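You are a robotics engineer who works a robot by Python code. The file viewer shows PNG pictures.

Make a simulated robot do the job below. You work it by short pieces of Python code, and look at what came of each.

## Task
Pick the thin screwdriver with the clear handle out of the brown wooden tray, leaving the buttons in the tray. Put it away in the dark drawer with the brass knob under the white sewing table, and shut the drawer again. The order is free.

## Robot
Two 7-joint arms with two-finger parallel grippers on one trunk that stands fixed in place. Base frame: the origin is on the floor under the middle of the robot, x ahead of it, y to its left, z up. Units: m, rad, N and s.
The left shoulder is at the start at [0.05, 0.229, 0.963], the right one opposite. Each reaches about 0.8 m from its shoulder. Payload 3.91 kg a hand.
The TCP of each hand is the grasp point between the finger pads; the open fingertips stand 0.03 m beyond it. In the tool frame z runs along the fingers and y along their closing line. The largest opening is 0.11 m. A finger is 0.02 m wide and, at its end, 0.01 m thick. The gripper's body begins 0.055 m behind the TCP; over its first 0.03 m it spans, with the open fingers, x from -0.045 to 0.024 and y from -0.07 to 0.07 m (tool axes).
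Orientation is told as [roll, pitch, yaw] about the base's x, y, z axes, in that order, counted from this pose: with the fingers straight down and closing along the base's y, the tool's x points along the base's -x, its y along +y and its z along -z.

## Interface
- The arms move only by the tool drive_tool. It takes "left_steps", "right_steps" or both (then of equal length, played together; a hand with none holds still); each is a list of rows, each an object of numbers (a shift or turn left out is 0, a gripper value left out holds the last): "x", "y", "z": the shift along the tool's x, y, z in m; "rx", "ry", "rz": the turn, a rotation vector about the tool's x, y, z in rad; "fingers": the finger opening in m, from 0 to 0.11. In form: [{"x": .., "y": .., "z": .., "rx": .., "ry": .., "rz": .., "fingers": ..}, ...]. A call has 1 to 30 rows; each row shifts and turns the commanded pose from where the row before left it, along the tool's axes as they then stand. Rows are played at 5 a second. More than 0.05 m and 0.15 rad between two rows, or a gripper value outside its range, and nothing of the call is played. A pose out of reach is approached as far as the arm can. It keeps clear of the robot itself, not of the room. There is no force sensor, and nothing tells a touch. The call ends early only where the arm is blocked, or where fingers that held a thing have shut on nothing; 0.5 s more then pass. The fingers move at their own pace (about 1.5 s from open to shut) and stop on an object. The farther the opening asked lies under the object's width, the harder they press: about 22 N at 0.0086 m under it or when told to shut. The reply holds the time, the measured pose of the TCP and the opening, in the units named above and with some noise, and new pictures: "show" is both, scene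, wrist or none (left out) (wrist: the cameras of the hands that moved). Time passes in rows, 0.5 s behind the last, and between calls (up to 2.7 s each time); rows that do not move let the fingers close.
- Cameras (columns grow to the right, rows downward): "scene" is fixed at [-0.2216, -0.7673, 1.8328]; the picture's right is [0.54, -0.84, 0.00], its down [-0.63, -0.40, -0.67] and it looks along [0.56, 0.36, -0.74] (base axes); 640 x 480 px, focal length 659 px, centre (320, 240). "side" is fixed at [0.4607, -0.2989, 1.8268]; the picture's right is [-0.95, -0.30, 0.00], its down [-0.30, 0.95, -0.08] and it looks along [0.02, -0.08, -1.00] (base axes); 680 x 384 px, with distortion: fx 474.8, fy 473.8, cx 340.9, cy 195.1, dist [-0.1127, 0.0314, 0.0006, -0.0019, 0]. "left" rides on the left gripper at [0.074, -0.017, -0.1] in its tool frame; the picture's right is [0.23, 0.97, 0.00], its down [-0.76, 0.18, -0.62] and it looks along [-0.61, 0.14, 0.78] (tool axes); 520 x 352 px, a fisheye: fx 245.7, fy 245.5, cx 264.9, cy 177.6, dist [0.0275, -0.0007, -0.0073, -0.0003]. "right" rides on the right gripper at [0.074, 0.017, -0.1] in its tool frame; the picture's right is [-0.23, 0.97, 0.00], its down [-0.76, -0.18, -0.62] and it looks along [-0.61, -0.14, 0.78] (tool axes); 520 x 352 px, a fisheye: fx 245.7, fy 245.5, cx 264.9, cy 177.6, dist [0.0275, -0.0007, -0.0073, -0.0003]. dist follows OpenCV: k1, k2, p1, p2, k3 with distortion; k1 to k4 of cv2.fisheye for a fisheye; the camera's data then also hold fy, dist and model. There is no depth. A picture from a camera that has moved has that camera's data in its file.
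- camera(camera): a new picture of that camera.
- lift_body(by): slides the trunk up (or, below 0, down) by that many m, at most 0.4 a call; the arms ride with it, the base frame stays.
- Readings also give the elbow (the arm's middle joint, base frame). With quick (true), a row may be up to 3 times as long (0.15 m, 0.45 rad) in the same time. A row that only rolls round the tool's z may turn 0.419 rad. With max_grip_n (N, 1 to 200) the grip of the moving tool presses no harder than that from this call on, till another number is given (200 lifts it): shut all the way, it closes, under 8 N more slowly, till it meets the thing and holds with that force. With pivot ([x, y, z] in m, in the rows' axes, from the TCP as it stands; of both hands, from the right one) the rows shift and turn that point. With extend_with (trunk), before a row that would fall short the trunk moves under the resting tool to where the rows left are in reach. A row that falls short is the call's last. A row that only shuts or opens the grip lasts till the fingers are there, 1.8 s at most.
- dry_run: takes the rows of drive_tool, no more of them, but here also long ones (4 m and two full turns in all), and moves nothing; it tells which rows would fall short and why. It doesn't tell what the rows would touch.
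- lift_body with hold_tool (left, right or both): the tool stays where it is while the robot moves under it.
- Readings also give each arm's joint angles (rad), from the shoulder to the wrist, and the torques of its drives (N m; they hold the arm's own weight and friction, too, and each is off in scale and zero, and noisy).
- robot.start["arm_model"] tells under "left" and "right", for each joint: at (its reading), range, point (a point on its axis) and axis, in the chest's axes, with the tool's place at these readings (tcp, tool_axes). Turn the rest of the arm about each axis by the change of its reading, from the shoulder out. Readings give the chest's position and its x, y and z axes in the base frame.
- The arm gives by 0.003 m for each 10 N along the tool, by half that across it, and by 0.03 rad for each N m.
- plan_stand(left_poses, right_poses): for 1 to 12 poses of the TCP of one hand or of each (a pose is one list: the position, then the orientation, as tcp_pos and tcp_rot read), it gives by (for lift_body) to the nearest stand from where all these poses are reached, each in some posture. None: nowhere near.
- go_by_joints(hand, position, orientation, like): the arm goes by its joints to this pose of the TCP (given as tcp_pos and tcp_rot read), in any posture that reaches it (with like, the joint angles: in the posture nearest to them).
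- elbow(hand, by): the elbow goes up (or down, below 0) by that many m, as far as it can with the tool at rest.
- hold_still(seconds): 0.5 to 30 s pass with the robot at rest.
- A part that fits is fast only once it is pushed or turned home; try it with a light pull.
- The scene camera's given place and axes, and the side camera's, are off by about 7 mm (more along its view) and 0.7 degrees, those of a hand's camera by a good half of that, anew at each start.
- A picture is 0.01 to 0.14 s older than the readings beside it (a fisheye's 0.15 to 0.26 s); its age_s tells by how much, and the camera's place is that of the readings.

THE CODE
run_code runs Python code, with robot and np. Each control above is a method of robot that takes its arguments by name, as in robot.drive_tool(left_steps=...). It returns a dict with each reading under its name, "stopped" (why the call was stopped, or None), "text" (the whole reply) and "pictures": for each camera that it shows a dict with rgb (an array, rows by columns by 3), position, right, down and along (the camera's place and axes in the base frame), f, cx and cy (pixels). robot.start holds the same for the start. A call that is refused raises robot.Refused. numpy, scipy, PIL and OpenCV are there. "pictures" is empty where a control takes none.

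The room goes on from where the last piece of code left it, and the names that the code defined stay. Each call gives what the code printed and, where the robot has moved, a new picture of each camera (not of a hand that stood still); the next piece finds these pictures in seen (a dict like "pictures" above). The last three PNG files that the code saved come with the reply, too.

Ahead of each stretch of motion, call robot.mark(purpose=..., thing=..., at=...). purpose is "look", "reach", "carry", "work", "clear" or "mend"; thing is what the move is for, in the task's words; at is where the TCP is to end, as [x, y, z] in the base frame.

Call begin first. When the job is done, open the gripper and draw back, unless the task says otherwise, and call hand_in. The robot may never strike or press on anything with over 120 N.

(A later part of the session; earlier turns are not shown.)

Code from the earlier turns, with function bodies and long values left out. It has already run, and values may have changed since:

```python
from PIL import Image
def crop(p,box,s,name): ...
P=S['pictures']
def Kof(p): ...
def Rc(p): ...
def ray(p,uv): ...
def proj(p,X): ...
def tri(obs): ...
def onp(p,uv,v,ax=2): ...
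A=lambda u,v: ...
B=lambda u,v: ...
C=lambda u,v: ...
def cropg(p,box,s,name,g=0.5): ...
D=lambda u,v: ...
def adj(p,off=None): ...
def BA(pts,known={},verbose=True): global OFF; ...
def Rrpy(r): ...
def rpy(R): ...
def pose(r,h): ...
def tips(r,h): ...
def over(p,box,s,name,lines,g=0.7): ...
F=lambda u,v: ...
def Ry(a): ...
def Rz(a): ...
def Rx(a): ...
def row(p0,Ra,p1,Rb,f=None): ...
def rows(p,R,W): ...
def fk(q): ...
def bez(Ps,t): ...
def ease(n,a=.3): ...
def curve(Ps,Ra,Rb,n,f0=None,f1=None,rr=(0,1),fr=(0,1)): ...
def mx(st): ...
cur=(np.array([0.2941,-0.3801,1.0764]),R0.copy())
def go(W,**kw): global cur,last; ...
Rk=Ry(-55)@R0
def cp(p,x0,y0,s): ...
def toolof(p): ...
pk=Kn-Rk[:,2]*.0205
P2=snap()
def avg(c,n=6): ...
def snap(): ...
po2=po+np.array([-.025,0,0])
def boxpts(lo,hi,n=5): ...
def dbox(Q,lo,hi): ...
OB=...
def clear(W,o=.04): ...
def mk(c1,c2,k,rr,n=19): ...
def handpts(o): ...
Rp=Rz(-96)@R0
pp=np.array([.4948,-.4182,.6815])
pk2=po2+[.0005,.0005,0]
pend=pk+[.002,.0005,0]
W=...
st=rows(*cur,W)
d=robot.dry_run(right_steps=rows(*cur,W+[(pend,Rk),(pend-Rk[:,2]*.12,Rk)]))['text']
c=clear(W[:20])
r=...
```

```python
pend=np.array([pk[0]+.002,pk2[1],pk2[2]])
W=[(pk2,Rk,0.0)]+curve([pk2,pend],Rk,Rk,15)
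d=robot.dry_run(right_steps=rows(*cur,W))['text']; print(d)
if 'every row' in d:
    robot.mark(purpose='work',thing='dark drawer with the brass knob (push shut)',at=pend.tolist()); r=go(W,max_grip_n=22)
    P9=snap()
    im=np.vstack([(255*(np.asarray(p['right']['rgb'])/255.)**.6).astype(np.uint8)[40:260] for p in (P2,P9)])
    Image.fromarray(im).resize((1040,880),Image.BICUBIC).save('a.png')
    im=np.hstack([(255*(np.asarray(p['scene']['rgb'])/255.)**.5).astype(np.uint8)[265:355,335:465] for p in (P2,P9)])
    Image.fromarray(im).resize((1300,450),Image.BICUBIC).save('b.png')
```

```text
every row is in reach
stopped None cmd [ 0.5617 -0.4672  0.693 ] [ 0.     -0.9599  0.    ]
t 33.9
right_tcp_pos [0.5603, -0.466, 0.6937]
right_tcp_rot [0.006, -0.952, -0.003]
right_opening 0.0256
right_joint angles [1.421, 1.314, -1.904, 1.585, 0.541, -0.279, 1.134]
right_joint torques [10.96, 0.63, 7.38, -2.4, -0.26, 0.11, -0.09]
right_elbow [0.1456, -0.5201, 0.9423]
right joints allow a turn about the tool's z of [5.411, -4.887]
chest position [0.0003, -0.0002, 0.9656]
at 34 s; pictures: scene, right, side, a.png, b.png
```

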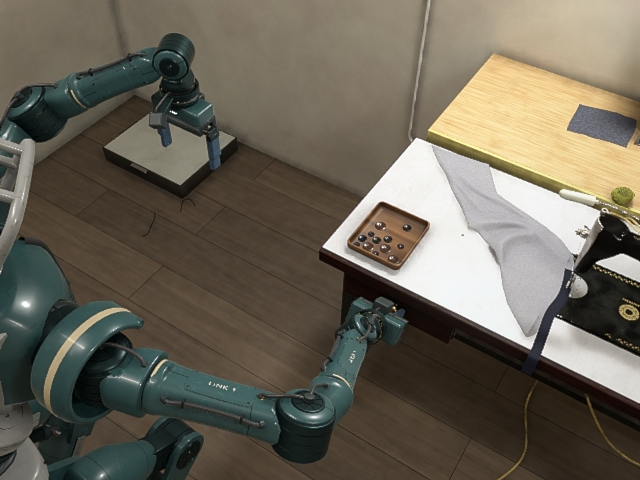

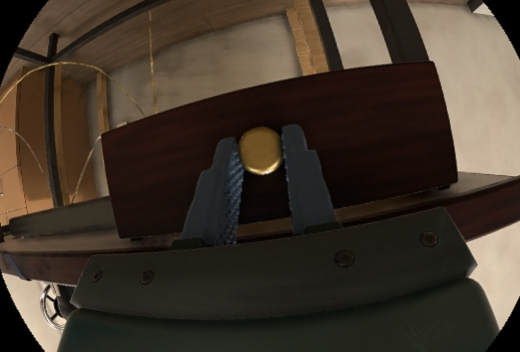

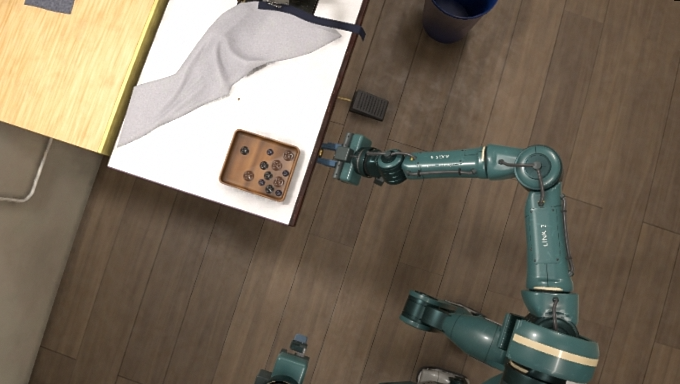

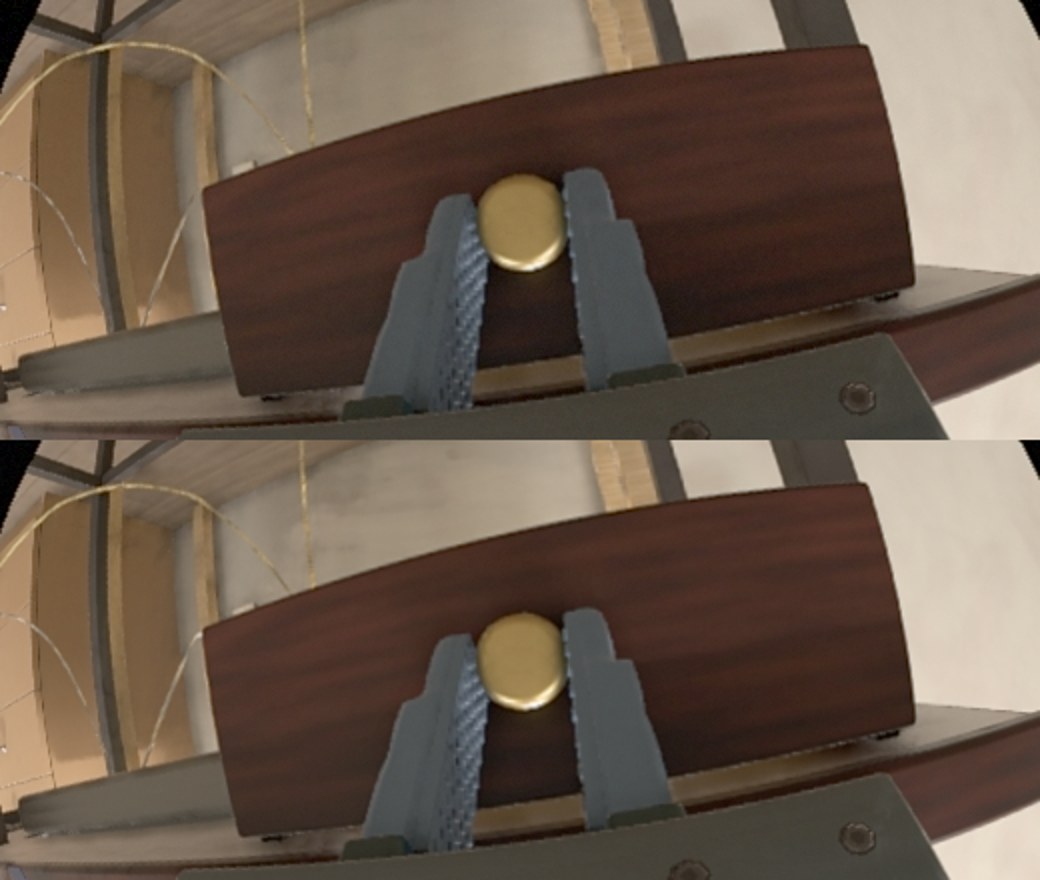

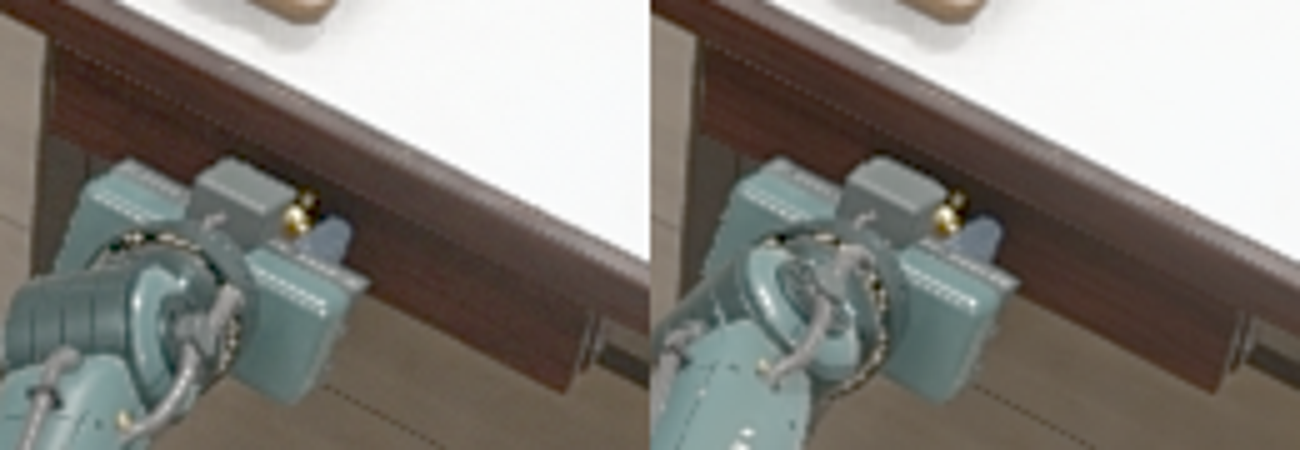

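```python
pe=pend-Rk[:,2]*.14
W=[(pend,Rk,.045)]+curve([pend,pe],Rk,Rk,7,.045,.09)
d=robot.dry_run(right_steps=rows(*cur,W))['text']; print(d)
if 'every row' in d:
    robot.mark(purpose='clear',thing='brass knob of the dark drawer',at=pe.tolist()); r=go(W)
    P10=snap()
    im=np.hstack([(255*(np.asarray(p['scene']['rgb'])/255.)**.6).astype(np.uint8)[190:355,315:465] for p in (P,P10)])
    Image.fromarray(im).resize((1200,660),Image.BICUBIC).save('a.png')
    im=np.hstack([np.asarray(p['side']['rgb']).astype(np.uint8)[110:230,210:340] for p in (P,P10)])
    Image.fromarray(im).resize((1300,600),Image.BICUBIC).save('b.png')
```

```text
every row is in reach
stopped None cmd [ 0.447  -0.4672  0.7733] [ 0.     -0.9599  0.    ]
t 36.5
right_tcp_pos [0.4466, -0.4672, 0.7742]
right_tcp_rot [0.0, -0.963, -0.003]
right_opening 0.0899
right_joint angles [1.623, 1.77, -1.89, 2.063, 0.846, -0.471, 0.717]
right_joint torques [4.28, -0.94, 6.91, -0.1, -0.09, 0.66, -0.08]
right_elbow [0.0113, -0.5352, 0.9547]
right joints allow a turn about the tool's z of [2.618, -6.283]
chest position [-0.0004, 0.0, 0.9632]
at 37 s; pictures: scene, right, side, a.png, b.png
```

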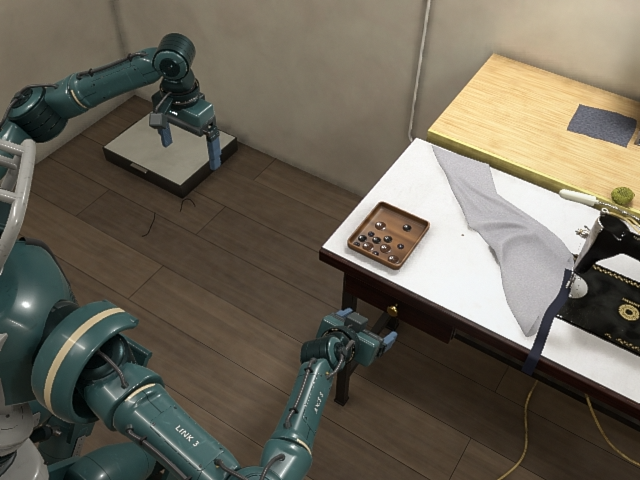

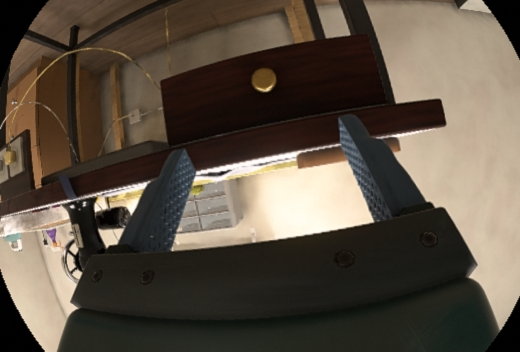

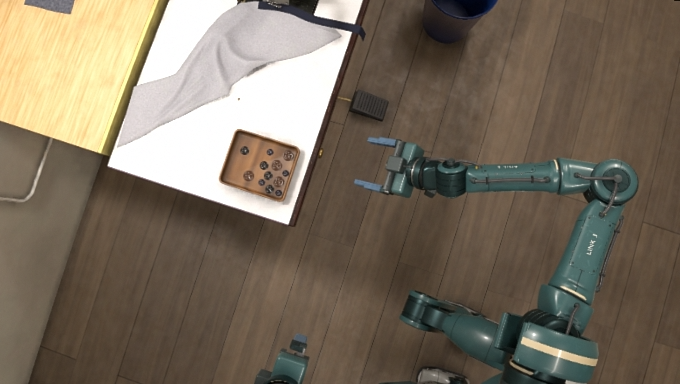

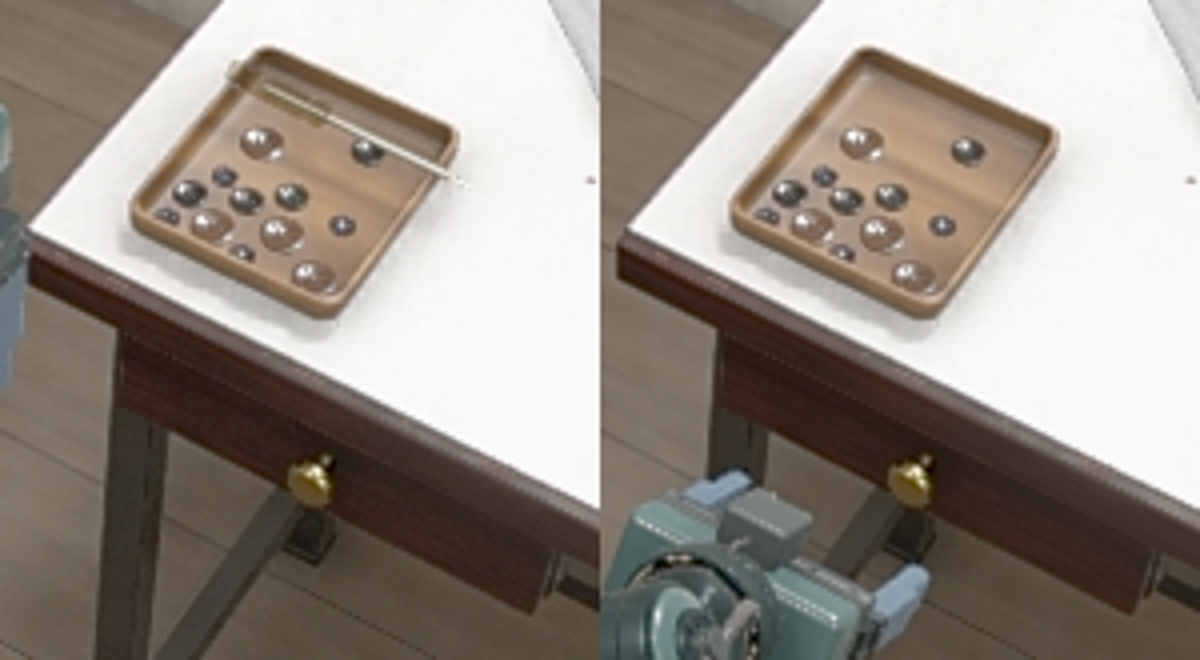

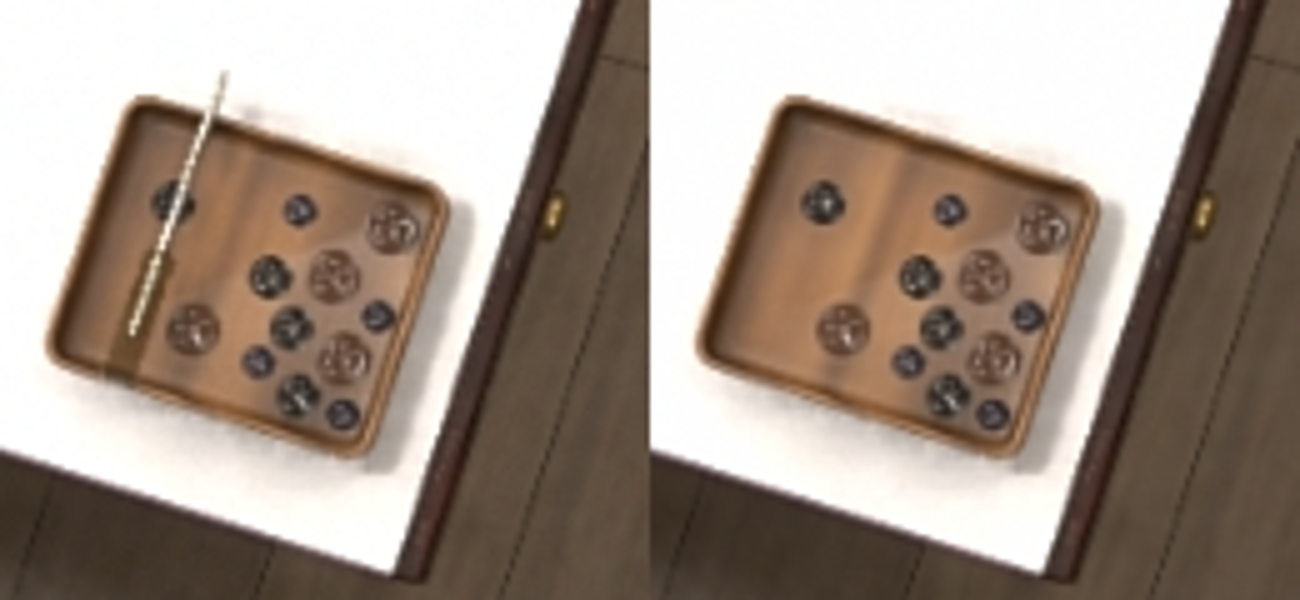

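Request:
hand_in()

```text
Handed in.
```

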